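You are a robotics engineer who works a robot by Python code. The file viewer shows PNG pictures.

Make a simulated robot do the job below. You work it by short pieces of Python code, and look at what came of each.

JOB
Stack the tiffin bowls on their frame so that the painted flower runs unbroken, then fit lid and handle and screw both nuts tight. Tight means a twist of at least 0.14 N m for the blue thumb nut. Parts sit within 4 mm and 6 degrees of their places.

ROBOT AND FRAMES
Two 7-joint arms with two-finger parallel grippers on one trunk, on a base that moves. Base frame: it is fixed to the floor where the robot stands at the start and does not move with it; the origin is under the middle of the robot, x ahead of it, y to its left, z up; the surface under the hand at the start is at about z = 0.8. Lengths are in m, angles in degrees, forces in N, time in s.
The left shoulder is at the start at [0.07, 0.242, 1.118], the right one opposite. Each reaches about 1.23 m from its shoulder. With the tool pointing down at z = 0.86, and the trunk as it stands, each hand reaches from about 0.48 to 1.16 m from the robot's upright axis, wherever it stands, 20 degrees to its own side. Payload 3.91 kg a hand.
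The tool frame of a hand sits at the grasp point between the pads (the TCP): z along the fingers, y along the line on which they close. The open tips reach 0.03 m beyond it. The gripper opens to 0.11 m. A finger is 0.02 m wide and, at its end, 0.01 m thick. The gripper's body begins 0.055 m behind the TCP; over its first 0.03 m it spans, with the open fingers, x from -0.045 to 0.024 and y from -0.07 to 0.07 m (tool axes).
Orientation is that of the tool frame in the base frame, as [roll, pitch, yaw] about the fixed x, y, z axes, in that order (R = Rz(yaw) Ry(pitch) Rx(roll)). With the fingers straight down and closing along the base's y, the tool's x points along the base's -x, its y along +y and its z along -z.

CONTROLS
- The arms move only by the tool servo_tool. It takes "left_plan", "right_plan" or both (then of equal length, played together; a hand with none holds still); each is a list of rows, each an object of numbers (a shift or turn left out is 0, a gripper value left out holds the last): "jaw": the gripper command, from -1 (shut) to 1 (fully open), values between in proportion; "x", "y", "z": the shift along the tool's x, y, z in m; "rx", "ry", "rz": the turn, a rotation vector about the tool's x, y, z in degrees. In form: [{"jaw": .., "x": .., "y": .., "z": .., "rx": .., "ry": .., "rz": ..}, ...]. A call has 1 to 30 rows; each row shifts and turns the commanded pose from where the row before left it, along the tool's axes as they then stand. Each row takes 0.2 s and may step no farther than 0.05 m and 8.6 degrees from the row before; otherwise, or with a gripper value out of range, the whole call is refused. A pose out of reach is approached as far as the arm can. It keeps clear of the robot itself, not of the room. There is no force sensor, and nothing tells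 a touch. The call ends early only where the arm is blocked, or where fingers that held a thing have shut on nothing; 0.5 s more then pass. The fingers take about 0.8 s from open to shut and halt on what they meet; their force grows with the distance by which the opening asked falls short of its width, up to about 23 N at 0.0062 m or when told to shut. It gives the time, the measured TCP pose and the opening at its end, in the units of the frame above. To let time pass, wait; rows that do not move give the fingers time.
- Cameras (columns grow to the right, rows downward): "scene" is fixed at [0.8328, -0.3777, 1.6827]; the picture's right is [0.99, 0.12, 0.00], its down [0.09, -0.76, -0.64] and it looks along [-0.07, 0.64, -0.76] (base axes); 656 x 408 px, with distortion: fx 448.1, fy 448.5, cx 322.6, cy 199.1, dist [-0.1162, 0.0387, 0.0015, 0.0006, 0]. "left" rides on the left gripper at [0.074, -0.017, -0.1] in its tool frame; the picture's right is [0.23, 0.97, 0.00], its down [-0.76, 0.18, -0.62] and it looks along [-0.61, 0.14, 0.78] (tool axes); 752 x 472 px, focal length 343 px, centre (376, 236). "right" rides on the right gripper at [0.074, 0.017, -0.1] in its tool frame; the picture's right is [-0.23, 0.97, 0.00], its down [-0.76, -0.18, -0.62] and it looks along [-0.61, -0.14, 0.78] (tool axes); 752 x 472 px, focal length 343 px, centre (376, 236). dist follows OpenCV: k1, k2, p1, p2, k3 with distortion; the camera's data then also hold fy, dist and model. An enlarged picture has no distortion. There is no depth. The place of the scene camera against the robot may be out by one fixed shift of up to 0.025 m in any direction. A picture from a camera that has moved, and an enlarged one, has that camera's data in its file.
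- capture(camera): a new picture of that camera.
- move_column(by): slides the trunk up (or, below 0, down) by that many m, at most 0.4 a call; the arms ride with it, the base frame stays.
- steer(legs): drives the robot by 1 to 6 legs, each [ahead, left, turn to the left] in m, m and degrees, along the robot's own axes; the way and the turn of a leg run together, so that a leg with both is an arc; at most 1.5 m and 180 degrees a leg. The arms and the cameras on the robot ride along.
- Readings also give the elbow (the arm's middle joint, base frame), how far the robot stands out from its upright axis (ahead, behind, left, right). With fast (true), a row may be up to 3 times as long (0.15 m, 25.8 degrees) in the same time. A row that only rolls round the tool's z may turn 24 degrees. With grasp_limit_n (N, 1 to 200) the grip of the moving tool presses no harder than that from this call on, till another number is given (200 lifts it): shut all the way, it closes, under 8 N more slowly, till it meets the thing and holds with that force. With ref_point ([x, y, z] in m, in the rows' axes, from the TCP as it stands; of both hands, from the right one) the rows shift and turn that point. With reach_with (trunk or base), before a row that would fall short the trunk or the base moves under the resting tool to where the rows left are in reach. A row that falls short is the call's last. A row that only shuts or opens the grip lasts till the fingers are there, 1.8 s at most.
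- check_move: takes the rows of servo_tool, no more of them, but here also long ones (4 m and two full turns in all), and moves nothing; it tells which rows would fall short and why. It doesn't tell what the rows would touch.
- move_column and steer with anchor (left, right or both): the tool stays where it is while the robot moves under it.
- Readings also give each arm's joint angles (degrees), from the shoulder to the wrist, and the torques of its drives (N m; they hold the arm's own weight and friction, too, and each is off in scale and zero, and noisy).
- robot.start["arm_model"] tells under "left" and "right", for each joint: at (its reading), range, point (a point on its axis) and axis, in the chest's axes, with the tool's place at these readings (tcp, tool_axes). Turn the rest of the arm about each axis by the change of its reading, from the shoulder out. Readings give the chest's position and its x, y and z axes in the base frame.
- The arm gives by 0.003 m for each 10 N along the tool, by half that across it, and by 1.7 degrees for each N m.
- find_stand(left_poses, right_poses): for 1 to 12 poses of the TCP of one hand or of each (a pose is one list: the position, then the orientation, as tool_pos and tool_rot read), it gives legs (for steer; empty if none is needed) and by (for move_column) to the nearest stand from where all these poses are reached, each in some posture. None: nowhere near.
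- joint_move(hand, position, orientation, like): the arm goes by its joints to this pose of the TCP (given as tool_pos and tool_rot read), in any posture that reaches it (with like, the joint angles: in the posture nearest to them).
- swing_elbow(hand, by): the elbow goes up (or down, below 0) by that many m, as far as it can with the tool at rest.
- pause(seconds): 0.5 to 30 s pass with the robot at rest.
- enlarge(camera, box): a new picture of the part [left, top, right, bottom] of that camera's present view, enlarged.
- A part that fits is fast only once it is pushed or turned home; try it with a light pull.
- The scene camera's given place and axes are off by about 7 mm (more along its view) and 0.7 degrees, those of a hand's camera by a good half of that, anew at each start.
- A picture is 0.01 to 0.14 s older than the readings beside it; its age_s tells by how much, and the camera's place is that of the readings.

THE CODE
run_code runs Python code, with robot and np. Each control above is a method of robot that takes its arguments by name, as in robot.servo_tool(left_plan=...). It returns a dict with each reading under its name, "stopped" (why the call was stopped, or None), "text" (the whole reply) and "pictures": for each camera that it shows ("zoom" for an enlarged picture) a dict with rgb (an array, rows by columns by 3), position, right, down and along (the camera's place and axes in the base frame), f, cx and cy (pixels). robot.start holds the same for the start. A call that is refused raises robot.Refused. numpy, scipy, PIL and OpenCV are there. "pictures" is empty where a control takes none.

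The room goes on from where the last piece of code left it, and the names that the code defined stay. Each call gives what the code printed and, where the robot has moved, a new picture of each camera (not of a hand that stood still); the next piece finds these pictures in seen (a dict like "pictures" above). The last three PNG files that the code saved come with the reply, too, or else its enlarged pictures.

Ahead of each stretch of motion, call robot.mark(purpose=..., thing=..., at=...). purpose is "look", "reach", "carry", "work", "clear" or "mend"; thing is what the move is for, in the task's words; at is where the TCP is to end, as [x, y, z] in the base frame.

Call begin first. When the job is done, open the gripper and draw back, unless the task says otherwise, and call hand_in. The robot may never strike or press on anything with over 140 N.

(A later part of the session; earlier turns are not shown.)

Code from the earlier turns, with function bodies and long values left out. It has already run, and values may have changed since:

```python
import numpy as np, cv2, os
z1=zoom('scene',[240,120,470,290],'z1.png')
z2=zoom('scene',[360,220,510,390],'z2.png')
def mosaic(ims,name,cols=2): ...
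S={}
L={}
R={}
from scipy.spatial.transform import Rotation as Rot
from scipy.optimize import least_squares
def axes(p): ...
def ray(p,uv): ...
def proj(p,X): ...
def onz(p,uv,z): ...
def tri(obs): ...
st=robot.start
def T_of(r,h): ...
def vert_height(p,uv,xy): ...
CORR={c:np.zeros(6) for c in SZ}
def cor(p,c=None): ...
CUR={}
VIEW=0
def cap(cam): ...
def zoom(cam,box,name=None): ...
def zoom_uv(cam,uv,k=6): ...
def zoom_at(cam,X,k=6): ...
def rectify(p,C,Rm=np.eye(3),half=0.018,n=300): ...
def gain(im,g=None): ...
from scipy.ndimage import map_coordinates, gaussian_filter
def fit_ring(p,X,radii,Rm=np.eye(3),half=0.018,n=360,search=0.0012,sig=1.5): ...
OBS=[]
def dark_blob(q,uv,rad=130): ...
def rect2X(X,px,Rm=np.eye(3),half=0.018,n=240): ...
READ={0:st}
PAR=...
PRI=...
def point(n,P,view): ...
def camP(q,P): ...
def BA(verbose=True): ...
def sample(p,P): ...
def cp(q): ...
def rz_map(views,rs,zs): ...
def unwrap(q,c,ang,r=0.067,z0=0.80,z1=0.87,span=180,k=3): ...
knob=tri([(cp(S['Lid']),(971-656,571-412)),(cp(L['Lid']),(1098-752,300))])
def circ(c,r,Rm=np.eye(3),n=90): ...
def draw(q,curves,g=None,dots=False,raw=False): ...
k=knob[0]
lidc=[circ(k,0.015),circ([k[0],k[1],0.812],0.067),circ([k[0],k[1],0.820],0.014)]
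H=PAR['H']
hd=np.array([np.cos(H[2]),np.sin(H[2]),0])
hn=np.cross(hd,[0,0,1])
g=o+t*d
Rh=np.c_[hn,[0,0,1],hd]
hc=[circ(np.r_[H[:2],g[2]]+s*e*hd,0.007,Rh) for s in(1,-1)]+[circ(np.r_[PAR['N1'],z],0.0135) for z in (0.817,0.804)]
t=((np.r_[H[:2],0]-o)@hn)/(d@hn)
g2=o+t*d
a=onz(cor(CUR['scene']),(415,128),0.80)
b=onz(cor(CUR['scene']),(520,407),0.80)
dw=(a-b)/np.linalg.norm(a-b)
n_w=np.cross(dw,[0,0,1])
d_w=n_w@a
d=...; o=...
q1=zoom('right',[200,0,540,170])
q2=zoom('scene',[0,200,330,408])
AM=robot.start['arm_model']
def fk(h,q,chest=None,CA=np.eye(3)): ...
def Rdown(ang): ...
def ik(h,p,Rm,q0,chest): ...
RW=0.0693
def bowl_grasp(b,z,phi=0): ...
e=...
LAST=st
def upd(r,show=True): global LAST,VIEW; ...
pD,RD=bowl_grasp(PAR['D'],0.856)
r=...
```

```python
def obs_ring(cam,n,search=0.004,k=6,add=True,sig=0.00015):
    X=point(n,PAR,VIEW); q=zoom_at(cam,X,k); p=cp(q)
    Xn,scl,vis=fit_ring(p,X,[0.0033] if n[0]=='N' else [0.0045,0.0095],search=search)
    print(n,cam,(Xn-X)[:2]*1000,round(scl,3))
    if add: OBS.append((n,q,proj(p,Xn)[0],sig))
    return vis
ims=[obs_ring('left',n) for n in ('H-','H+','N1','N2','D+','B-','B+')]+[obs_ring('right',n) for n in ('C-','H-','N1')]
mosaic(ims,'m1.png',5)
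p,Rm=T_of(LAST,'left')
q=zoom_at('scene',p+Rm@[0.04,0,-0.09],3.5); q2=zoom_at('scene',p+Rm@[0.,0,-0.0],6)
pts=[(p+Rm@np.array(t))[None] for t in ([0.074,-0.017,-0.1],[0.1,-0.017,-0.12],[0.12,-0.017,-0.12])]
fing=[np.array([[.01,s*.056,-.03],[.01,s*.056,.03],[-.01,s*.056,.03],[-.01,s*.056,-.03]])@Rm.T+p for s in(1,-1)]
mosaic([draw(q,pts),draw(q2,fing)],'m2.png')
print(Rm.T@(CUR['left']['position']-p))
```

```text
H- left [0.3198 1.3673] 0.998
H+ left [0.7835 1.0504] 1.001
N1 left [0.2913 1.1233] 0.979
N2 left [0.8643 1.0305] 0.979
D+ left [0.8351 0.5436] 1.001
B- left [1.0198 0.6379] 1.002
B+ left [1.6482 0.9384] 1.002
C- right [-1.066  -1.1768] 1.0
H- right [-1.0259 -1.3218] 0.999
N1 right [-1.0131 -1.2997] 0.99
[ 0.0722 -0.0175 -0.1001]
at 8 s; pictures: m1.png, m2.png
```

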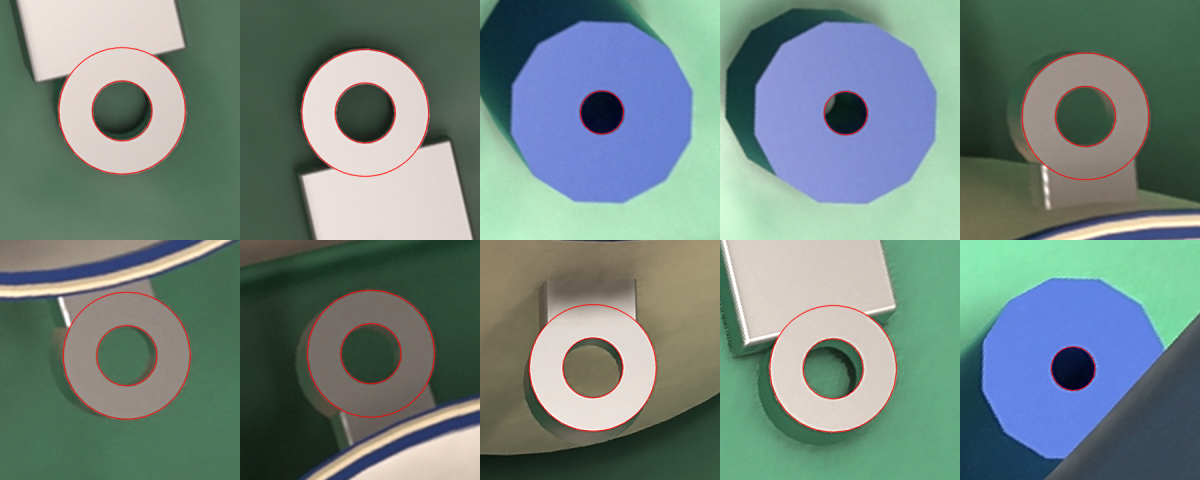

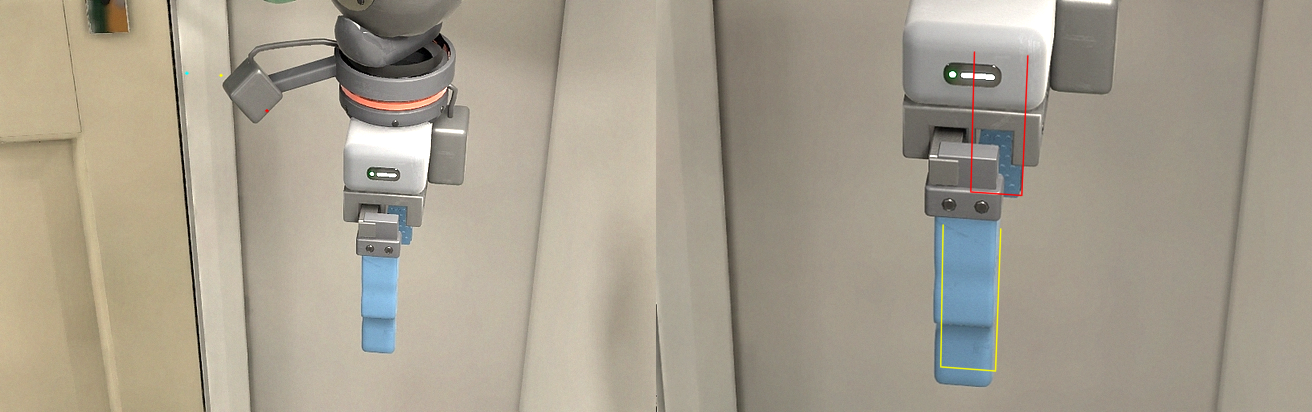

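```python
from scipy.spatial.transform import Slerp
def jawof(w): return float(np.clip(2*w/0.11-1,-1,1))
def plan_path(poses,vmax=0.2,wmax=38,acc=0.45,blend=0.04,vend=None,nmin=2):
    # poses: list of (p,R); rounded corners, eased speed
    P=[np.array(p,float) for p,_ in poses]; n=len(P)-1
    sl=Slerp(np.arange(n+1),Rot.from_matrix([r for _,r in poses]))
    Ls=[max(np.linalg.norm(P[i+1]-P[i]),1e-6) for i in range(n)]
    pts=[];us=[]; cur=(P[0],0.)
    def line(a,b):
        for t in np.linspace(0,1,60,endpoint=False): pts.append(a[0]+(b[0]-a[0])*t); us.append(a[1]+(b[1]-a[1])*t)
    for i in range(1,n):
        b=blend[i-1] if hasattr(blend,'__len__') else blend
        f0=min(b/Ls[i-1],0.5); f1=min(b/Ls[i],0.5)
        a=(P[i]+(P[i-1]-P[i])*f0,i-f0); c=(P[i]+(P[i+1]-P[i])*f1,i+f1); line(cur,a)
        for t in np.linspace(0,1,30,endpoint=False):
            pts.append((1-t)**2*a[0]+2*t*(1-t)*P[i]+t*t*c[0]); us.append((1-t)**2*a[1]+2*t*(1-t)*i+t*t*c[1])
        cur=c
    line(cur,(P[n],n)); pts.append(P[n]); us.append(n)
    pts=np.array(pts); us=np.clip(us,0,n); Rs=sl(us)
    dl=np.linalg.norm(np.diff(pts,axis=0),axis=1); da=np.degrees((Rs[:-1].inv()*Rs[1:]).magnitude())
    ds=np.maximum(np.maximum(dl,da*vmax/wmax),1e-9); s=np.r_[0,np.cumsum(ds)]; sm=(s[1:]+s[:-1])/2
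    v=np.minimum(vmax,np.minimum(np.sqrt(2*acc*sm),np.sqrt(2*(vend or acc)*(s[-1]-sm))))
    t=np.r_[0,np.cumsum(ds/v)]; N=max(nmin,int(np.ceil(t[-1]/0.2)))
    tt=np.linspace(0,t[-1],N+1)
    return [(np.array([np.interp(x,t,pts[:,k]) for k in range(3)]),sl(min(np.interp(x,t,us),n)).as_matrix()) for x in tt]
def rows_of(seq,jaw=None,jaw0=None,jspan=(0,0.7)):
    rows=[];N=len(seq)-1
    for i,((p0,R0),(p1,R1)) in enumerate(zip(seq[:-1],seq[1:])):
        d=R0.T@(p1-p0); w=np.degrees(Rot.from_matrix(R0.T@R1).as_rotvec())
        row=dict(zip(('x','y','z','rx','ry','rz'),[round(float(x),6) for x in np.r_[d,w]]))
        if jaw is not None:
            if jaw0 is None: row['jaw']=jawof(jaw)
            else:
                f=np.clip(((i+1)/N-jspan[0])/(jspan[1]-jspan[0]),0,1)
                if f>0: row['jaw']=jawof(jaw0+(jaw-jaw0)*f)
        rows.append(row)
    return rows
CMD={}
LOG=[]
def go(wps,h='left',jaw=None,jaw0=None,jspan=(0,0.7),start=None,pre=[],post=[],extra={},dry=False,**kw):
    s=start or CMD.get(h) or T_of(LAST,h)
    rows=pre+rows_of(plan_path([s]+list(wps),**kw),jaw,jaw0,jspan)+post
    if dry or len(rows)>30:
        print(len(rows),'rows')
        if len(rows)<=30: print(robot.check_move(**{h+'_plan':rows})['text'])
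        assert dry
        return rows
    r=upd(robot.servo_tool(**{h+'_plan':rows},**extra)); CMD[h]=(np.array(wps[-1][0]),wps[-1][1])
    p,Rm=T_of(r,h); print('err mm',(p-CMD[h][0])*1000,'deg',np.degrees(Rot.from_matrix(Rm@CMD[h][1].T).as_rotvec()),'cam in tool',Rm.T@(CUR[h]['position']-p))
    LOG.append((VIEW,h,CMD[h],(p,Rm),CUR[h]['position'],axes(CUR[h])))
    if r['stopped']: CMD.pop(h); print(r['text'])
    return r
def mark(pu,th,at): robot.mark(purpose=pu,thing=th,at=[round(float(x),4) for x in at])
BA(False)
pD,RD=bowl_grasp(PAR['D'],0.856)
up=np.array([0,0,1.])
mark('reach','tiffin bowl with the flower pot',pD)
r=go([(pD+0.12*up,RD),(pD+0.055*up,RD)],jaw=0.035,jaw0=0.11)
```

```text
rms 0.30697032914519373 []
view 2 stopped None {'t': 11.7, 'left_tool_pos': [0.9189, 0.2776, 0.9141], 'left_tool_rot': [179.8, 0.3, 95.5], 'left_width': 0.0352, 'left_joint angles': [60.3, 53.7, -70.8, 95.5, 72.1, -85.8, -45.0], 'left_joint torques': [40.8, 16.72, 16.72, 2.11, 0.33, -0.22, -0.41], 'left_elbow': [0.5049, 0.5678, 1.155]}
err mm [-2.8495 -0.7043  3.1   ] deg [-0.2799 -0.2272  0.2397] cam in tool [ 0.0739 -0.0145 -0.1006]
at 12 s; pictures: scene, left
```

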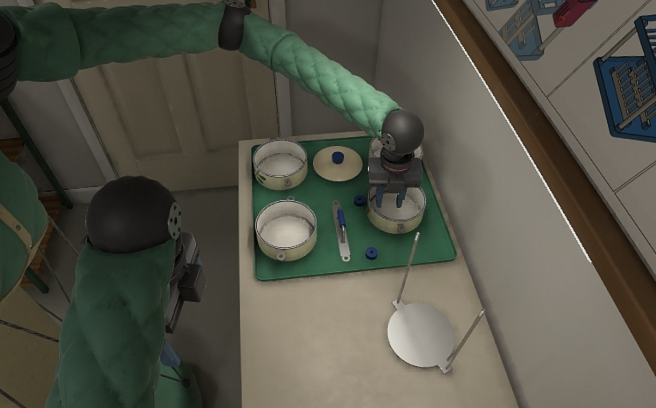

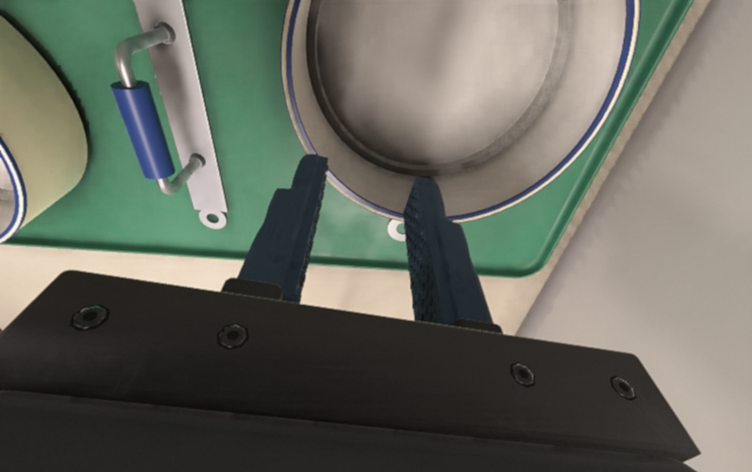

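```python
CAMR={0:{h:robot.start['pictures'][h] for h in('left','right')}}
CAMR[1]={h:[o[1] for o in OBS if o[1]['view']==1 and o[1]['cam']==h][0] for h in('left','right')}
CAMR[2]={h:CUR[h] for h in('left','right')}
MT={'left':np.array([.074,-.017,-.1]),'right':np.array([.074,.017,-.1])}
MR={}
for h in MT:
    rr=Rot.from_matrix([T_of(READ[v],h)[1].T@axes(CAMR[v][h]) for v in CAMR]); MR[h]=rr.mean().as_matrix(); print(h,np.degrees((rr*rr.mean().inv()).as_rotvec()),MR[h])
q=zoom('left',[270,90,420,190]); q2=zoom('left',[370,170,495,250]); q3=zoom('left',[560,0,685,80]); q4=zoom('left',[0,0,200,260])
mosaic([q['rgb'],q2['rgb'],q3['rgb'],q4['rgb']],'m1.png')
```

```text
left [[ 0.0797 -0.0318 -0.0673]
 [-0.037  -0.0381  0.024 ]
 [-0.0427  0.0699  0.0434]] [[ 0.2268 -0.7618 -0.6068]
 [ 0.9739  0.1789  0.1394]
 [ 0.0023 -0.6226  0.7825]]
right [[-0.1397 -0.0003 -0.0081]
 [ 0.0331 -0.0116  0.0033]
 [ 0.1067  0.0119  0.0049]] [[-0.2268 -0.7613 -0.6074]
 [ 0.9739 -0.1773 -0.1415]
 [-0.     -0.6237  0.7817]]
at 12 s; pictures: m1.png
```

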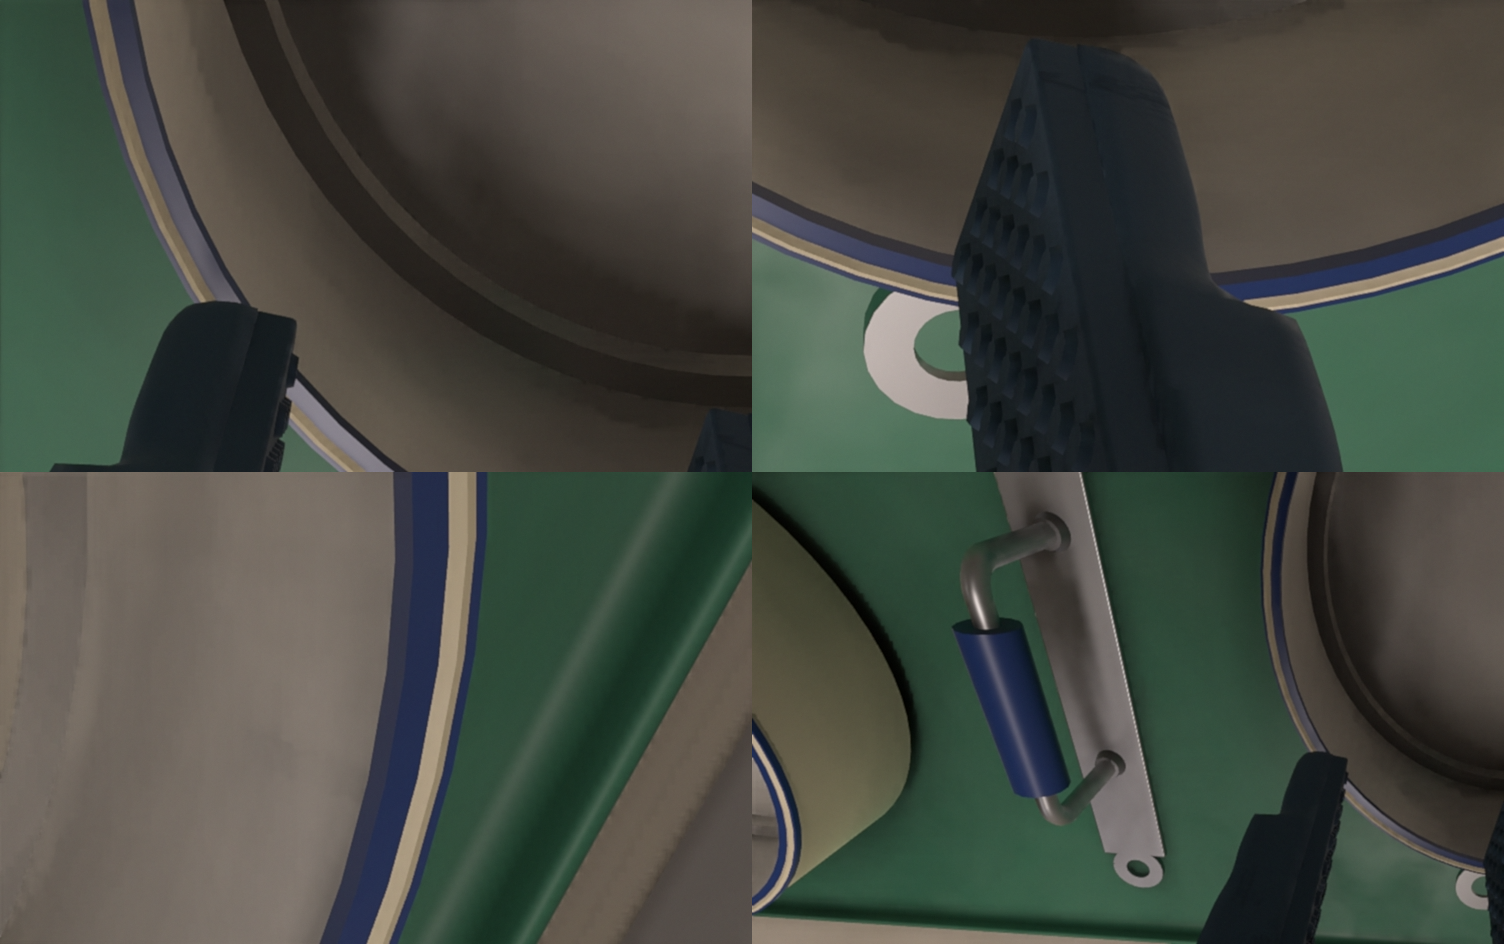

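```python
def Tc(view,h='left',P=None):
    c=CAMR[view][h]; Rm=axes(c)@MR[h].T; p=np.array(c['position'])-Rm@MT[h]
    k=('v',h,view)
    if P is not None and k in P: return p+P[k][:3],Rot.from_rotvec(P[k][3:]).as_matrix()@Rm
    return p,Rm
_upd0=upd
def upd(r,show=True):
    _upd0(r,show); CAMR[VIEW]={h:{k:v for k,v in CUR[h].items() if k!='rgb'} for h in('left','right')}; return r
_point0=point
def point(n,P,view):
    if isinstance(n,tuple):
        p,Rm=Tc(view,n[1],P)
        if n[0]=='screw': s=P['screw']; t=[s[0],[-s[1],-s[2],s[2],s[1]][n[2]],s[3]]
        elif n[0]=='tip': s=P['tip']; t=[n[2]*s[0],n[3]*(READ[view][n[1]+'_width']/2+s[1]),s[2]]
        return p+Rm@np.array(t)
    return _point0(n,P,view)
def camP(q,P):
    c=cor(q,P[q['cam']]); k=('v',q['cam'],q['view'])
    if k in P:
        p,_=Tc(q['view'],q['cam']); Rr=Rot.from_rotvec(P[k][3:])
        c['position']=p+P[k][:3]+Rr.apply(c['position']-p)
        for a in('right','down','along'): c[a]=Rr.apply(c[a])
    return c
def rim_pts(q,C,Rm=np.eye(3),r0=0.0685,search=0.003,step=4,minsc=0.25,p=None):
    p=p or cp(q); th=np.radians(np.arange(0,360,step)); rs=np.arange(r0-search-0.002,r0+search+0.003,0.00005); out=[]
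    H_,W_=q['rgb'].shape[:2]; red=gaussian_filter(q['rgb'][...,0].astype(float),0.7)
    for t in th:
        pr=[]
        for dt in(-0.008,0,0.008):
            u=np.cos(t+dt)*Rm[:,0]+np.sin(t+dt)*Rm[:,1]; X=C+rs[:,None]*u
            if ((X-p['position'])@p['along']).min()<0.02: break
            uv=proj(p,X)
            if uv.min()<1 or uv[:,0].max()>W_-2 or uv[:,1].max()>H_-2: break
            pr.append(map_coordinates(red,[uv[:,1],uv[:,0]],order=1))
        if len(pr)<3: continue
        g=np.mean(pr,0); cs=np.r_[0,np.cumsum(g)]; i=np.arange(40,len(g)-60)
        dk=(cs[i]-cs[i-24])/24; br=(cs[i+24]-cs[i])/24; d2=(cs[i+48]-cs[i+38])/10
        s=((br-dk)+0.5*np.minimum(br-d2,br-dk))/(br+20)/1.5; j=np.argmax(s)
        if s[j]<minsc: continue
        gr=gaussian_filter(g,2,order=1); k=i[j]-8+np.argmax(gr[i[j]-8:i[j]+9])
        u=np.cos(t)*Rm[:,0]+np.sin(t)*Rm[:,1]; out.append(proj(p,C+rs[k]*u)[0])
    return np.array(out).reshape(-1,2)
RIM=[]
PAR['rim']=np.array([0.0685,0.0112])
def bowlC(k,P): 
    b=P[k]; return np.array([b[0],b[1],(b[3] if len(b)>3 else P['zl'][0])+P['rim'][1]])
def rim_res(o,A,q,uv,C,Rm,r):
    d=np.c_[(uv-[q['cx'],q['cy']])/q['f'],np.ones(len(uv))]@A.T; n=Rm[:,2]
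    X=o+d*(((C-o)@n)/(d@n))[:,None]; return np.linalg.norm(X-C,axis=1)-r
EXTRA=[]
VS=np.array([.0005]*3+[.0012]*3)
for k in PRI:
    if isinstance(k,tuple): PRI[k]=(np.zeros(6),VS)
def BA(verbose=True):
    for n,q,uv,s in OBS+RIM:
        for h in ([q['cam']] if q['cam']!='scene' else [])+([n[1]] if isinstance(n,tuple) else []):
            k=('v',h,q['view'])
            if k not in PAR: PAR[k]=np.zeros(6); PRI[k]=(np.zeros(6),VS)
    keys=list(PAR); idx=np.cumsum([0]+[len(PAR[k]) for k in keys])
    un=lambda x:{k:x[idx[i]:idx[i+1]] for i,k in enumerate(keys)}
    def res(x):
        P=un(x); out=[]; cache={}
        def cam(q):
            kk=(q['cam'],q['view'] if q['cam']!='scene' else 0)
            if kk not in cache:
                c=camP(q,P); cache[kk]=(c['position'],axes(c))
            return cache[kk]
        for n,q,uv,s in OBS:
            o,A=cam(q); c=(point(n,P,q['view'])-o)@A
            out.append((c[:2]-c[2]*np.array([uv[0]-q['cx'],uv[1]-q['cy']])/q['f'])/s)
        for n,q,uv,s in RIM:
            o,A=cam(q); out.append(rim_res(o,A,q,uv,bowlC(n,P),np.eye(3),P['rim'][0])/s)
        for f in EXTRA: out.append(f(P,cam))
        for k,(m,s) in PRI.items(): out.append((P[k]-m)/s)
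        return np.concatenate(out)
    r=least_squares(res,np.concatenate([PAR[k] for k in keys]),loss='cauchy',f_scale=3,x_scale='jac',max_nfev=25)
    PAR.update(un(r.x)); 
    for c in CORR: CORR[c]=PAR[c]
    sd=un(np.sqrt(np.diag(np.linalg.pinv(r.jac.T@r.jac))))
    e=r.fun[:2*len(OBS)].reshape(-1,2)
    if verbose:
        for k in keys:
            if verbose is True or k in verbose or (isinstance(k,tuple) and k[2]==VIEW): print(k,PAR[k],'+-',sd[k])
    print('rms',np.sqrt((e**2).mean()),[(o[0],o[1]['cam'],o[1]['view'],np.round(x,1)) for o,x in zip(OBS,e) if np.abs(x).max()>2.5],'rim mad',np.median(np.abs(r.fun[2*len(OBS):2*len(OBS)+sum(len(x[2]) for x in RIM)])))
def dots(q,uv):
    im=gain(q['rgb']).copy()
    for u in uv: cv2.circle(im,(int(u[0]*16),int(u[1]*16)),24,(255,0,0),-1,cv2.LINE_AA,4)
    return im
ims=[]
qa=zoom('left',[270,0,650,238])
for k,q in (('A',S['A']),('B',S['B']),('C',S['C']),('D',S['D']),('B',L['B']),('D',qa)):
    uv=rim_pts(q,bowlC(k,PAR),step=8); RIM.append((k,q,uv,0.0003)); ims.append(dots(q,uv))
mosaic(ims[2:],'m1.png')
v=[obs_ring('left',n) for n in('H-','D-')]; mosaic(v,'m2.png')
OBS.append((('tip','left',1,1),q2,np.array([1030-752,38.]),0.0002))
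BA()
```

```text
H- left [0.4012 2.6777] 1.005
D- left [-3.6827  3.3707] 0.995
scene [-0.0025  0.0119 -0.0108  0.0012  0.0126  0.0033] +- [0.001  0.0012 0.0016 0.0005 0.0008 0.0007]
left [ 0.0034 -0.0009  0.0006 -0.0026  0.0014  0.0006] +- [0.0002 0.0004 0.0014 0.0012 0.001  0.0008]
right [-0.0053  0.0017  0.0021 -0.0009  0.0011  0.007 ] +- [0.0001 0.0004 0.0014 0.0013 0.001  0.0008]
A [0.6394 0.4256 1.9763] +- [0.0006 0.0004 0.0012]
B [0.9417 0.4954 1.8894] +- [0.0007 0.0005 0.0013]
C [0.6892 0.2142 1.5922] +- [0.0006 0.0004 0.0012]
D [0.9912 0.2851 1.6614] +- [0.0007 0.0005 0.0015]
H [0.814  0.2517 1.8017] +- [0.0006 0.0004 0.0011]
F [1.0012 0.0026 2.1978] +- [0.0008 0.0005 0.0019]
N1 [0.8907 0.1875] +- [0.0007 0.0004]
N2 [0.8541 0.3432] +- [0.0007 0.0004]
zl [0.8524] +- [0.0014]
zh [0.8084] +- [0.0014]
zn [0.8184] +- [0.0014]
zb [0.8093] +- [0.0014]
zt [1.0633] +- [0.0015]
hs [0.0831] +- [0.0001]
screw [ 0.024   0.0465  0.0255 -0.0659] +- [0.0004 0.0006 0.0003 0.001 ]
tip [0.0099 0.0017 0.0299] +- [0.0001 0.0005 0.0006]
('v', 'left', 0) [ 0.     -0.0001 -0.0004  0.     -0.0011 -0.0005] +- [0.0004 0.0004 0.0004 0.0008 0.001  0.0008]
('v', 'right', 0) [-0.0004 -0.0003  0.0001 -0.0014 -0.0002 -0.0001] +- [0.0004 0.0005 0.0004 0.001  0.001  0.0009]
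('v', 'left', 1) [-0.0005 -0.0006 -0.0002 -0.0017  0.0008  0.0006] +- [0.0004 0.0004 0.0004 0.001  0.0011 0.0008]
('v', 'right', 1) [ 0.0004  0.0002 -0.      0.0002 -0.     -0.0002] +- [0.0004 0.0004 0.0005 0.001  0.001  0.0009]
rim [0.0685 0.0109] +- [0.0001 0.0001]
('v', 'left', 2) [ 0.0004  0.0015  0.0041  0.0005 -0.0008 -0.0007] +- [0.0005 0.0009 0.0005 0.0012 0.0012 0.0011]
rms 0.4630390973605121 [(('tip', 'left', 1, 1), 'left', 2, array([2.9, 0.4]))] rim mad 0.2017088248874403
at 12 s; pictures: m1.png, m2.png
```

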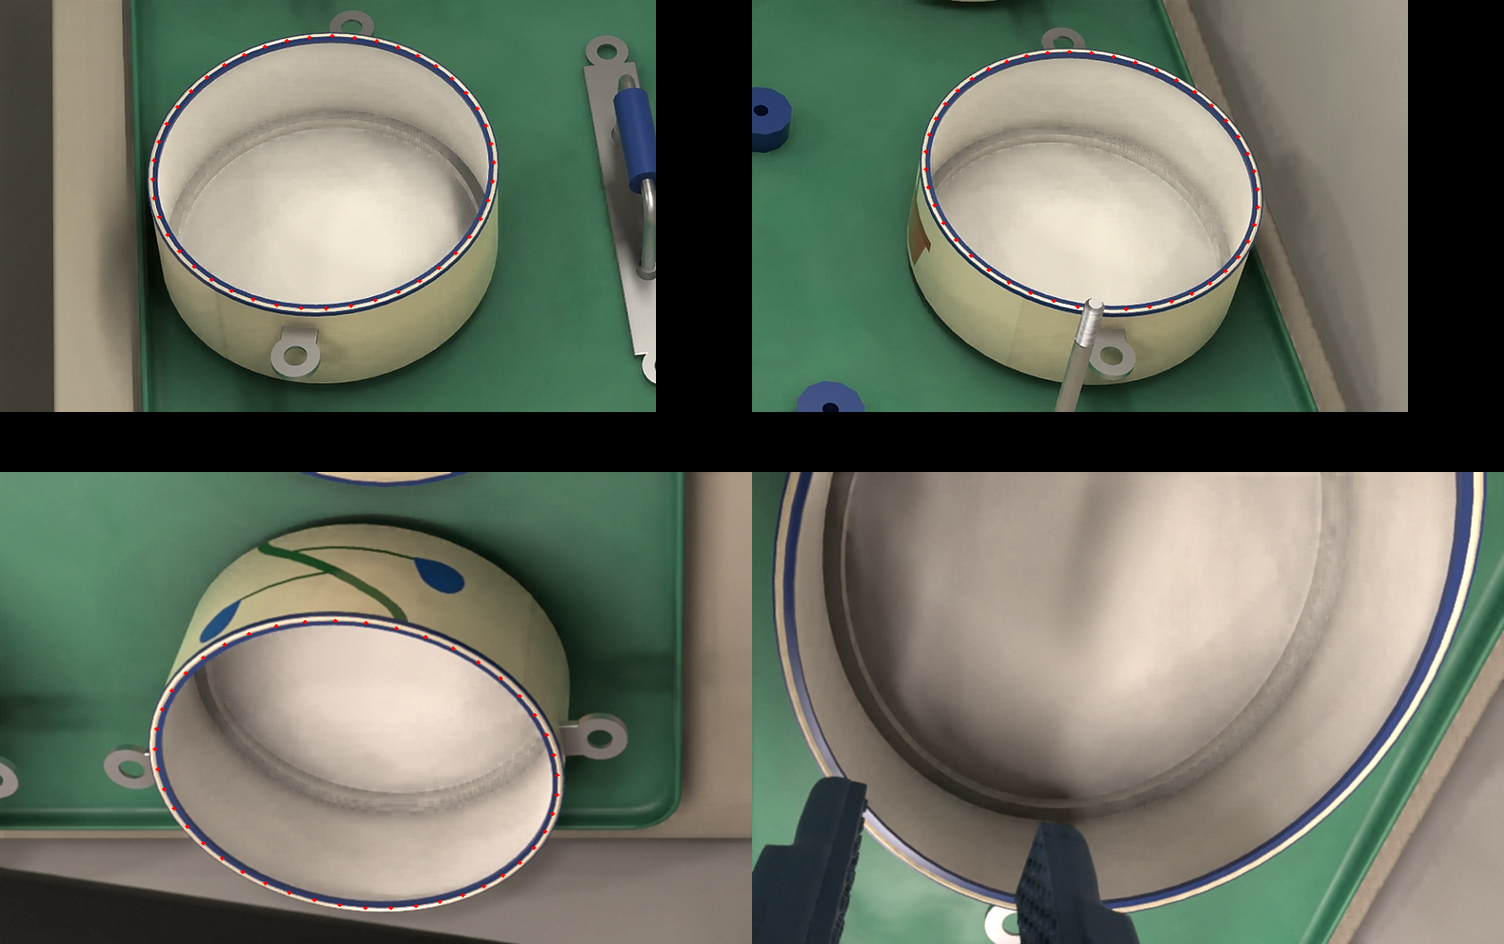

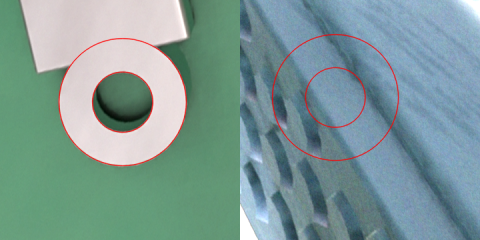

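```python
OBS[:]=[o for o in OBS if not(o[0]=='D-' and o[1]['view']==2)]
RIM[:]=[o for o in RIM if not(o[0]=='D' and o[1]['view']==2)]
z1b=zoom('scene',[240,120,470,290]); z2b=zoom('scene',[360,220,510,390])
sD=zoom('scene',[342,176,452,244])
dif=lambda a,b:np.clip(np.abs(a['rgb'].astype(int)-b['rgb'])*3,0,255).astype(np.uint8)
mosaic([gain(z1b['rgb']),dif(z1,z1b),gain(sD['rgb']),dif(z2,z2b)],'m1.png')
```

```text
at 12 s; pictures: m1.png
```

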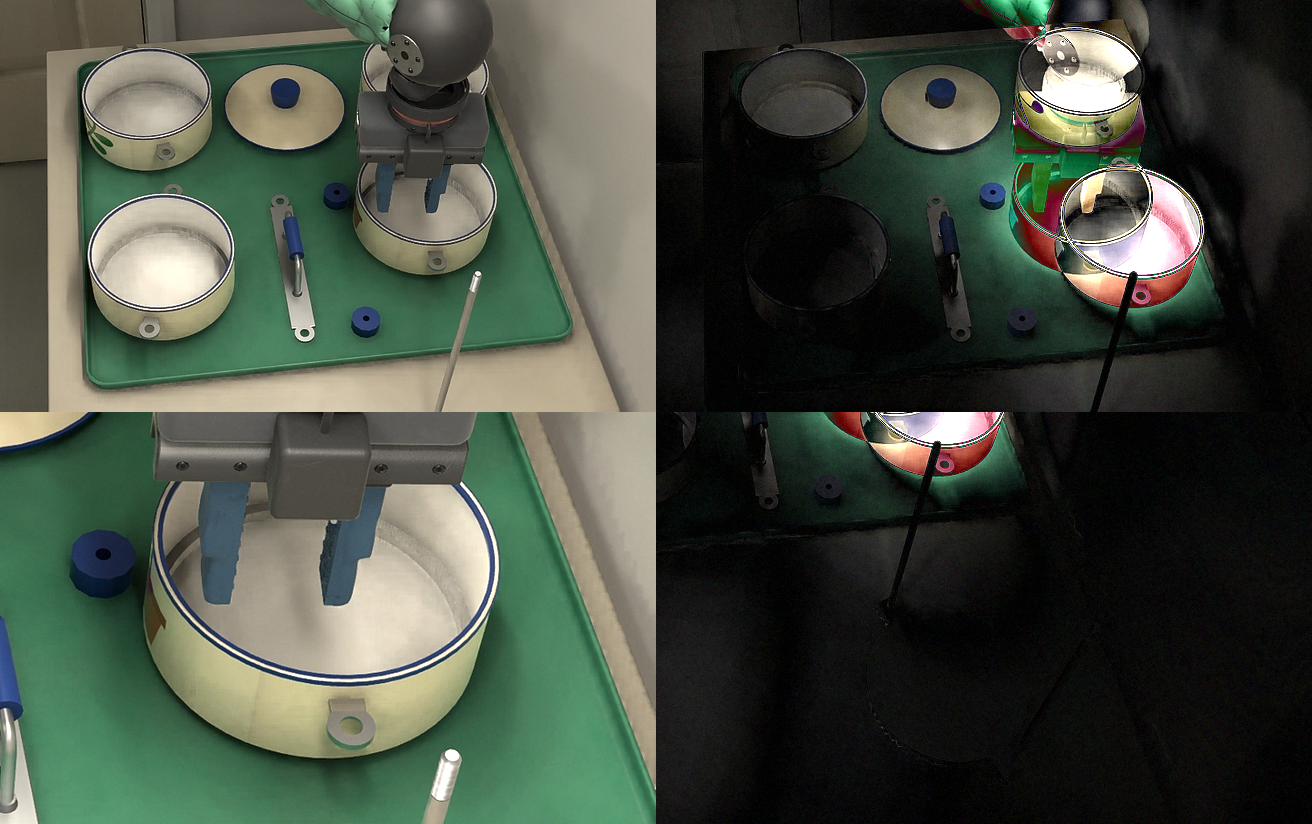

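```python
lm=onz(cp(sD),(351,724-412),PAR['zl'][0])
rp_=np.array([onz(cp(sD),uv,0.8633) for uv in [(160,130),(494,150),(345,268),(215,229),(450,232)]])
f=least_squares(lambda c:np.linalg.norm(rp_[:,:2]-c,axis=1)-0.069,rp_[:,:2].mean(0)); c=f.x; print(c,f.fun,lm)
PAR['D2']=np.r_[c,np.arctan2(*(c-lm[:2])[::-1])]
v=[obs_ring('scene','D2-',search=0.002),obs_ring('left','D2-'),obs_ring('scene','N2',search=0.002,add=False)]; mosaic(v,'m2.png',3)
ims=[]
for q in (sD,qa):
    uv=rim_pts(q,bowlC('D2',PAR),step=8,search=0.004); RIM.append(('D2',q,uv,0.0003)); ims.append(dots(q,uv))
mosaic(ims,'m1.png')
# screws on the back of the gripper seen by the scene camera
_point1=point
def point(n,P,view):
    if isinstance(n,tuple) and n[0]=='bscrew':
        p,Rm=Tc(view,n[1],P); s=P['screw']; return p+Rm@np.array([-s[0],[-s[1],-s[2],s[2],s[1]][n[2]],s[3]])
    return _point1(n,P,view)
for i,uv in enumerate([(182,53),(240,54),(381,56),(439,57)]):
    print(proj(cp(sD),point(('bscrew','left',i),PAR,2)),uv); OBS.append((('bscrew','left',i),sD,np.array(uv,float),0.0004))
BA()
print(Tc(2,'left',PAR),T_of(LAST,'left')[0],CMD['left'][0])
```

```text
[0.9426 0.3199] [-0.002  -0.0004  0.0003  0.001  -0.0013] [0.9543 0.238  0.8524]
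D2- scene [-0.0615 -0.1611] 1.0
D2- left [3.1951 0.15  ] 1.022
N2 scene [-0.0509 -0.1299] 1.006
[[187.2474  42.822 ]] (182, 53)
[[246.0069  43.4138]] (240, 54)
[[388.7728  44.8519]] (381, 56)
[[447.5815  45.4442]] (439, 57)
scene [-0.0004  0.0124 -0.0105  0.0008  0.0121  0.0027] +- [0.0009 0.0008 0.0012 0.0005 0.0007 0.0006]
left [ 0.0032 -0.0012  0.0029 -0.0033  0.0021 -0.0001] +- [0.0001 0.0004 0.0006 0.001  0.0008 0.0008]
right [-0.0052  0.0013  0.0043 -0.0015  0.0011  0.0071] +- [0.0001 0.0004 0.0006 0.0012 0.0008 0.0008]
A [0.6407 0.4261 1.9771] +- [0.0004 0.0004 0.0012]
B [0.9433 0.4962 1.8901] +- [0.0004 0.0004 0.0013]
C [0.6907 0.2145 1.5925] +- [0.0004 0.0003 0.0012]
D [0.993  0.2857 1.663 ] +- [0.0005 0.0004 0.0014]
H [0.8156 0.2522 1.8023] +- [0.0004 0.0003 0.0011]
F [1.0032 0.003  2.1986] +- [0.0006 0.0005 0.0019]
N1 [0.8925 0.188 ] +- [0.0004 0.0004]
N2 [0.8557 0.3439] +- [0.0004 0.0003]
zl [0.8506] +- [0.0008]
zh [0.8064] +- [0.0008]
zn [0.8165] +- [0.0008]
zb [0.8073] +- [0.0008]
zt [1.0618] +- [0.0009]
hs [0.0831] +- [0.0001]
screw [ 0.0234  0.046   0.0252 -0.0644] +- [0.0003 0.0002 0.0001 0.0007]
tip [0.0098 0.0008 0.0298] +- [0.0001 0.0002 0.0006]
('v', 'left', 0) [-0.      0.0002 -0.0001  0.0001 -0.0009 -0.0006] +- [0.0004 0.0004 0.0003 0.0008 0.001  0.0008]
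('v', 'right', 0) [-0.0003 -0.0001  0.0002 -0.001  -0.0003 -0.    ] +- [0.0004 0.0004 0.0004 0.001  0.001  0.0009]
('v', 'left', 1) [-0.0004 -0.0003  0.0001 -0.0015  0.0006  0.0003] +- [0.0004 0.0004 0.0003 0.001  0.0011 0.0008]
('v', 'right', 1) [ 0.0006  0.0004  0.0001  0.0006 -0.0001 -0.0002] +- [0.0005 0.0005 0.0005 0.001  0.001  0.0009]
rim [0.0685 0.0109] +- [0.0001 0.0001]
('v', 'left', 2) [ 0.0002 -0.0001 -0.0002  0.0003 -0.      0.0001] +- [0.0004 0.0003 0.0004 0.0011 0.0009 0.001 ]
D2 [0.9447 0.3205 1.7091] +- [0.0004 0.0003 0.0018]
rms 0.3358304998280151 [] rim mad 0.19570987656996702
(array([0.9217, 0.2778, 0.9144]), array([[-0.0952,  0.9954,  0.0046],
       [ 0.9954,  0.0952, -0.0033],
       [-0.0037,  0.0043, -1.    ]])) [0.9189 0.2776 0.9141] [0.9217 0.2783 0.911 ]
at 12 s; pictures: m2.png, m1.png
```

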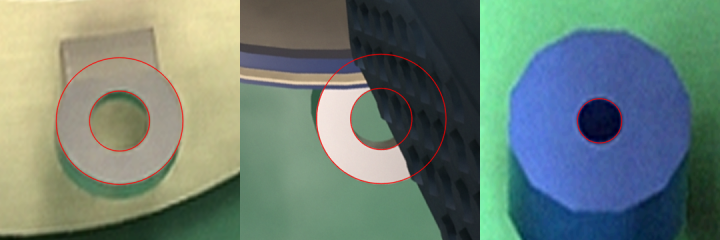

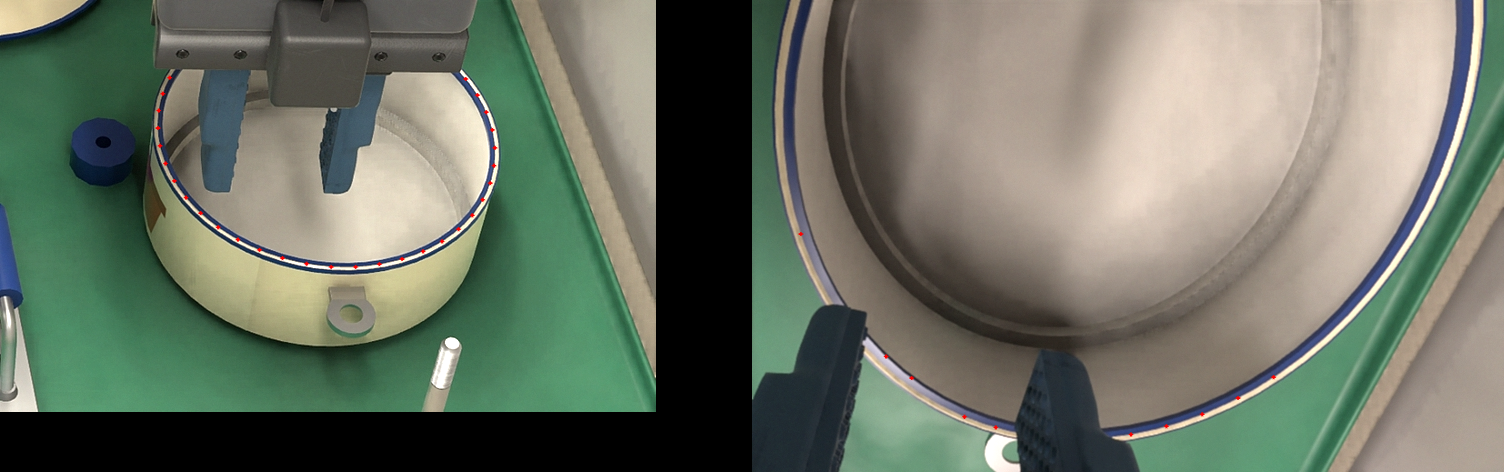

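```python
def go(wps,h='left',jaw=None,jaw0=None,jspan=(0,0.7),start=None,pre=[],post=[],extra={},dry=False,**kw):
    s=start or Tc(VIEW,h)
    rows=pre+rows_of(plan_path([s]+list(wps),**kw),jaw,jaw0,jspan)+post
    if dry or len(rows)>30:
        print(len(rows),'rows')
        if len(rows)<=30: print(robot.check_move(**{h+'_plan':rows})['text'])
        assert dry
        return rows
    r=upd(robot.servo_tool(**{h+'_plan':rows},**extra)); CMD[h]=(np.array(wps[-1][0]),wps[-1][1])
    p,Rm=Tc(VIEW,h); print('true',p,'err mm',(p-CMD[h][0])*1000,'deg',np.degrees(Rot.from_matrix(Rm@CMD[h][1].T).as_rotvec()),'reading-true',(T_of(r,h)[0]-p)*1000)
    LOG.append((VIEW,h,CMD[h],(p,Rm)))
    if r['stopped']: print(r['text'])
    return r
pD,RD=bowl_grasp(PAR['D2'],0.855)
mark('reach','tiffin bowl with the flower pot',pD)
r=go([(pD+0.052*up,RD),(pD,RD)],blend=0.022,vmax=0.12)
```

```text
view 3 stopped None {'t': 13.3, 'left_tool_pos': [0.8756, 0.3105, 0.8537], 'left_tool_rot': [-179.5, -0.2, 97.7], 'left_width': 0.0352, 'left_joint angles': [54.8, 57.4, -71.3, 97.7, 70.0, -81.3, -43.3], 'left_joint torques': [37.44, 19.79, 16.44, 3.49, 0.36, -0.05, -0.21], 'left_elbow': [0.463, 0.589, 1.1451]}
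true [0.8757 0.309  0.8549] err mm [-0.3656 -1.8911 -0.1072] deg [ 0.1048  0.3829 -0.2267] reading-true [-0.0922  1.4707 -1.1928]
at 13 s; pictures: scene, left
```

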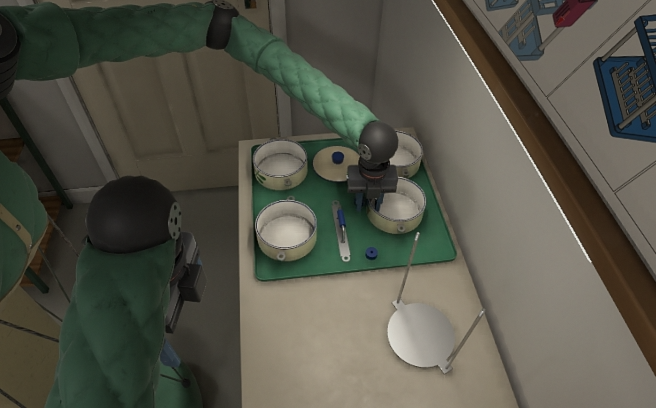

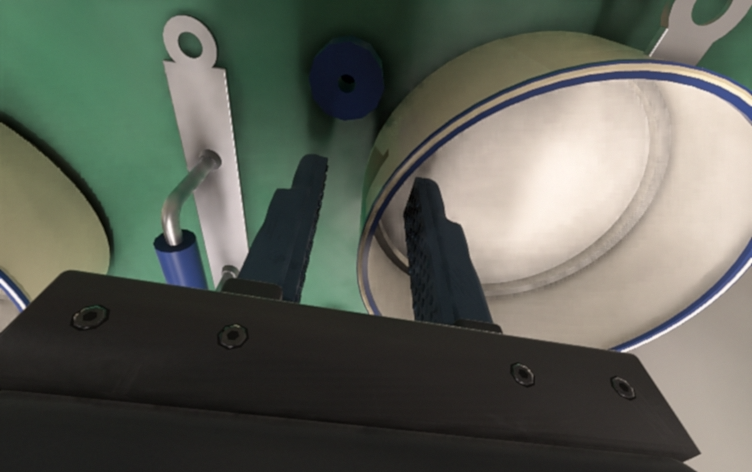

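```python
v=[obs_ring('left',n,k=5) for n in('H+','N2','D2+')]+[obs_ring('scene','D2-',search=0.002)]; mosaic(v,'m2.png',4)
def rimviews(): return [zoom('left',[340,40,752,299]),zoom('left',[400,130,752,360])]
ims=[]
for q in rimviews():
    uv=rim_pts(q,bowlC('D2',PAR),step=6,search=0.003); RIM.append(('D2',q,uv,0.0003)); ims.append(dots(q,uv))
RIM[:]=[o for o in RIM if o[1] is not qa]; uv=rim_pts(qa,bowlC('D2',PAR),step=8); RIM.append(('D2',qa,uv,0.0003)); ims.append(dots(qa,uv))
q=zoom_at('scene',Tc(VIEW)[0]+0.04*up); ims.append(draw(q,[point(('bscrew','left',i),PAR,VIEW)[None] for i in range(4)])); qs3=q
mosaic(ims,'m1.png')
BA(['scene','left','D2','zl','zt','F','rim'])
```

```text
H+ left [-1.5412 -0.7335] 1.003
N2 left [-1.41  -0.619] 1.003
D2+ left [-1.0798 -0.6555] 1.004
D2- scene [ 0.0033 -0.0473] 1.001
scene [-0.0007  0.0126 -0.0098  0.001   0.0122  0.0029] +- [0.0008 0.0007 0.0012 0.0005 0.0007 0.0006]
left [ 0.0033 -0.0012  0.003  -0.003   0.0018 -0.0001] +- [0.0001 0.0004 0.0006 0.0009 0.0008 0.0008]
F [1.0027 0.003  2.1983] +- [0.0005 0.0004 0.0019]
zl [0.8507] +- [0.0007]
zt [1.0618] +- [0.0009]
rim [0.0685 0.0109] +- [0.0001 0.0001]
D2 [0.9443 0.3203 1.709 ] +- [0.0004 0.0003 0.0014]
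('v', 'left', 3) [ 0.0011  0.0005 -0.0002  0.      0.0004  0.0004] +- [0.0004 0.0003 0.0003 0.0011 0.0009 0.001 ]
rms 0.33994496613990166 [] rim mad 0.17831996282966409
at 13 s; pictures: m2.png, m1.png
```

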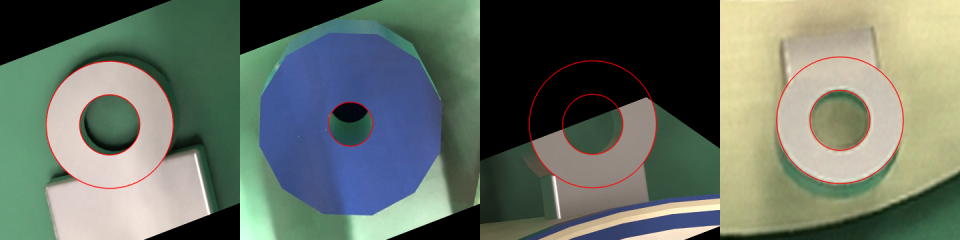

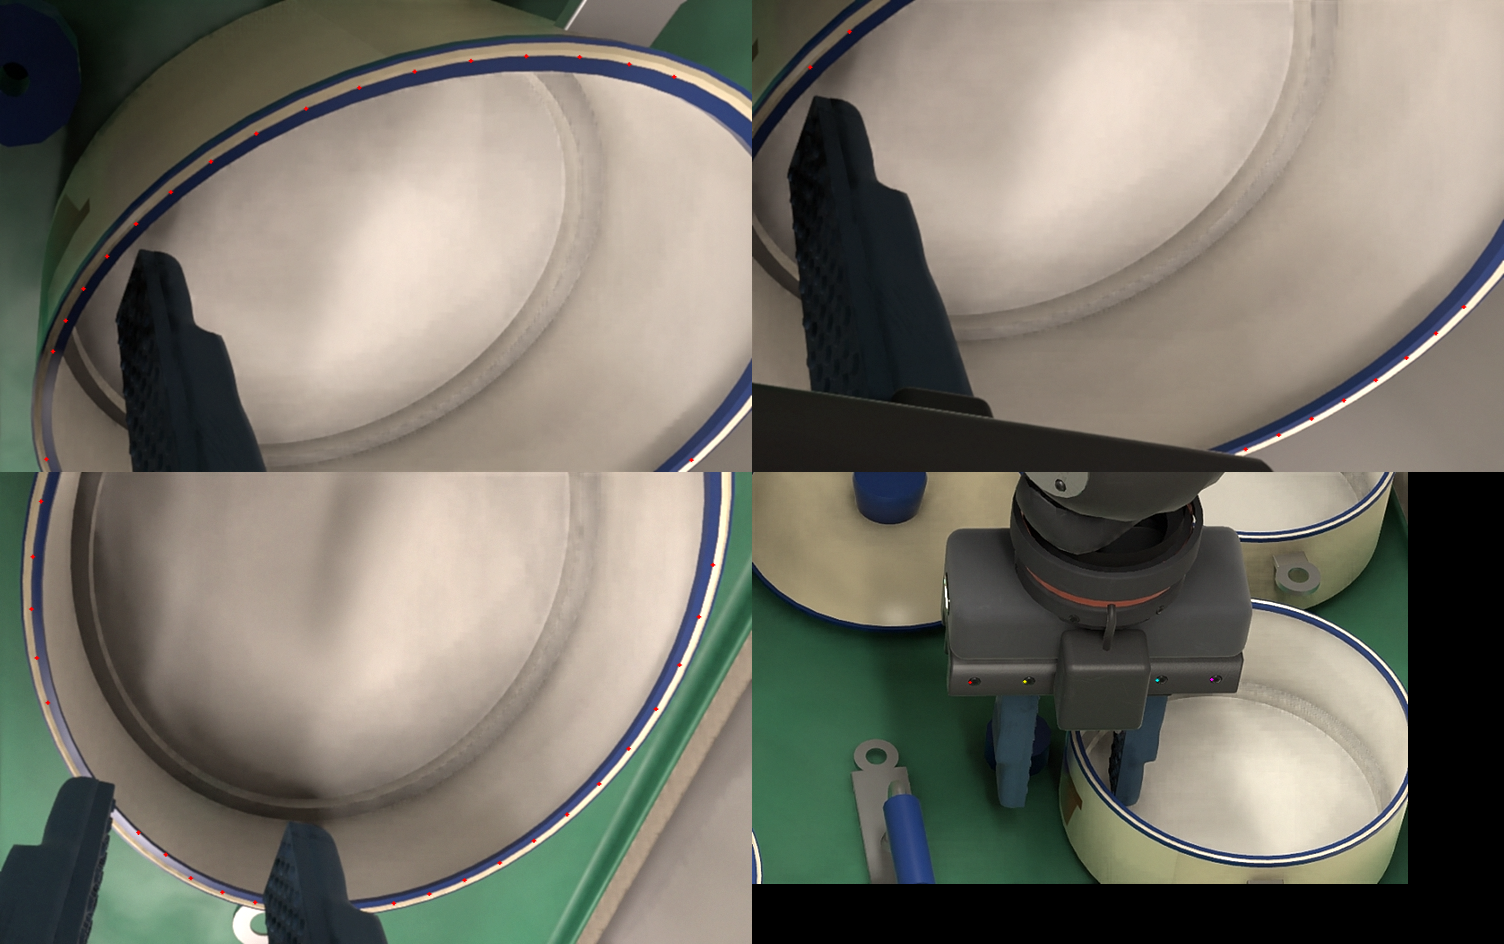

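```python
VS=np.array([.0007]*3+[.001]*3)
def vprior(view,h):
    p,Rm=Tc(view,h); p2,R2=T_of(READ[view],h)
    return np.r_[(p2-p)/2,Rot.from_matrix(R2@Rm.T).as_rotvec()/2]
for k in PRI:
    if isinstance(k,tuple): PRI[k]=(vprior(k[2],k[1]),VS)
def Tb(h='left',view=None):
    view=VIEW if view is None else view; k=('v',h,view)
    return Tc(view,h,{k:PAR[k] if k in PAR else vprior(view,h)})
def addview(h='left'):
    k=('v',h,VIEW)
    if k not in PAR: PAR[k]=vprior(VIEW,h); PRI[k]=(vprior(VIEW,h),VS)
def cp(q):
    if q['cam']=='scene': return camP(q,PAR)
    k=('v',q['cam'],q['view']); return camP(q,PAR if k in PAR else {**PAR,k:vprior(q['view'],q['cam'])})
def zoom_at(cam,X,k=6): return zoom_uv(cam,proj(cp(CUR[cam]),X)[0],k)
def go(wps,h='left',jaw=None,jaw0=None,jspan=(0,0.7),start=None,pre=[],post=[],extra={},dry=False,**kw):
    s=start or Tb(h)
    rows=pre+rows_of(plan_path([s]+list(wps),**kw),jaw,jaw0,jspan)+post
    if dry or len(rows)>30:
        print(len(rows),'rows')
        if len(rows)<=30: print(robot.check_move(**{h+'_plan':rows})['text'])
        assert dry
        return rows
    r=upd(robot.servo_tool(**{h+'_plan':rows},**extra)); CMD[h]=(np.array(wps[-1][0]),wps[-1][1])
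    p,Rm=Tb(h); print('est',p,'err mm',(p-CMD[h][0])*1000,'deg',np.degrees(Rot.from_matrix(Rm@CMD[h][1].T).as_rotvec()))
    LOG.append((VIEW,h,CMD[h],(p,Rm)))
    if r['stopped']: print(r['text'])
    return r
for i,uv in enumerate([(974-752,681-472),(1029-752,680-472),(1161-752,679-472),(1216-752,678-472)]): OBS.append((('bscrew','left',i),qs3,np.array(uv,float),0.0005))
r=upd(robot.servo_tool(left_plan=[{'jaw':-1}]))
p,Rm=Tb()
pF,RF=bowl_grasp(PAR['F'],0.859)
mark('carry','tiffin bowl with the flower pot',pF)
r=go([(p+0.07*up,Rm)],vmax=0.12,acc=0.3)
```

```text
view 4 stopped None {'t': 13.8, 'left_tool_pos': [0.8755, 0.3107, 0.8541], 'left_tool_rot': [-179.8, -0.1, 97.6], 'left_width': 0.0038, 'left_joint angles': [54.7, 57.5, -71.2, 97.8, 69.9, -81.0, -43.4], 'left_joint torques': [36.29, 19.98, 15.92, 3.31, 0.27, -0.09, -0.24], 'left_elbow': [0.4623, 0.5871, 1.1421]}
view 5 stopped None {'t': 15.2, 'left_tool_pos': [0.8745, 0.3081, 0.9237], 'left_tool_rot': [-179.5, -0.1, 97.6], 'left_width': 0.0041, 'left_joint angles': [58.7, 59.2, -70.0, 101.2, 73.2, -85.9, -42.3], 'left_joint torques': [37.84, 17.83, 16.78, 3.35, 0.35, -0.14, -0.27], 'left_elbow': [0.4644, 0.599, 1.1728]}
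est [0.8754 0.3085 0.9238] err mm [-0.5815 -1.8753 -0.6681] deg [-0.0082  0.3736  0.0097]
at 15 s; pictures: scene, left
```

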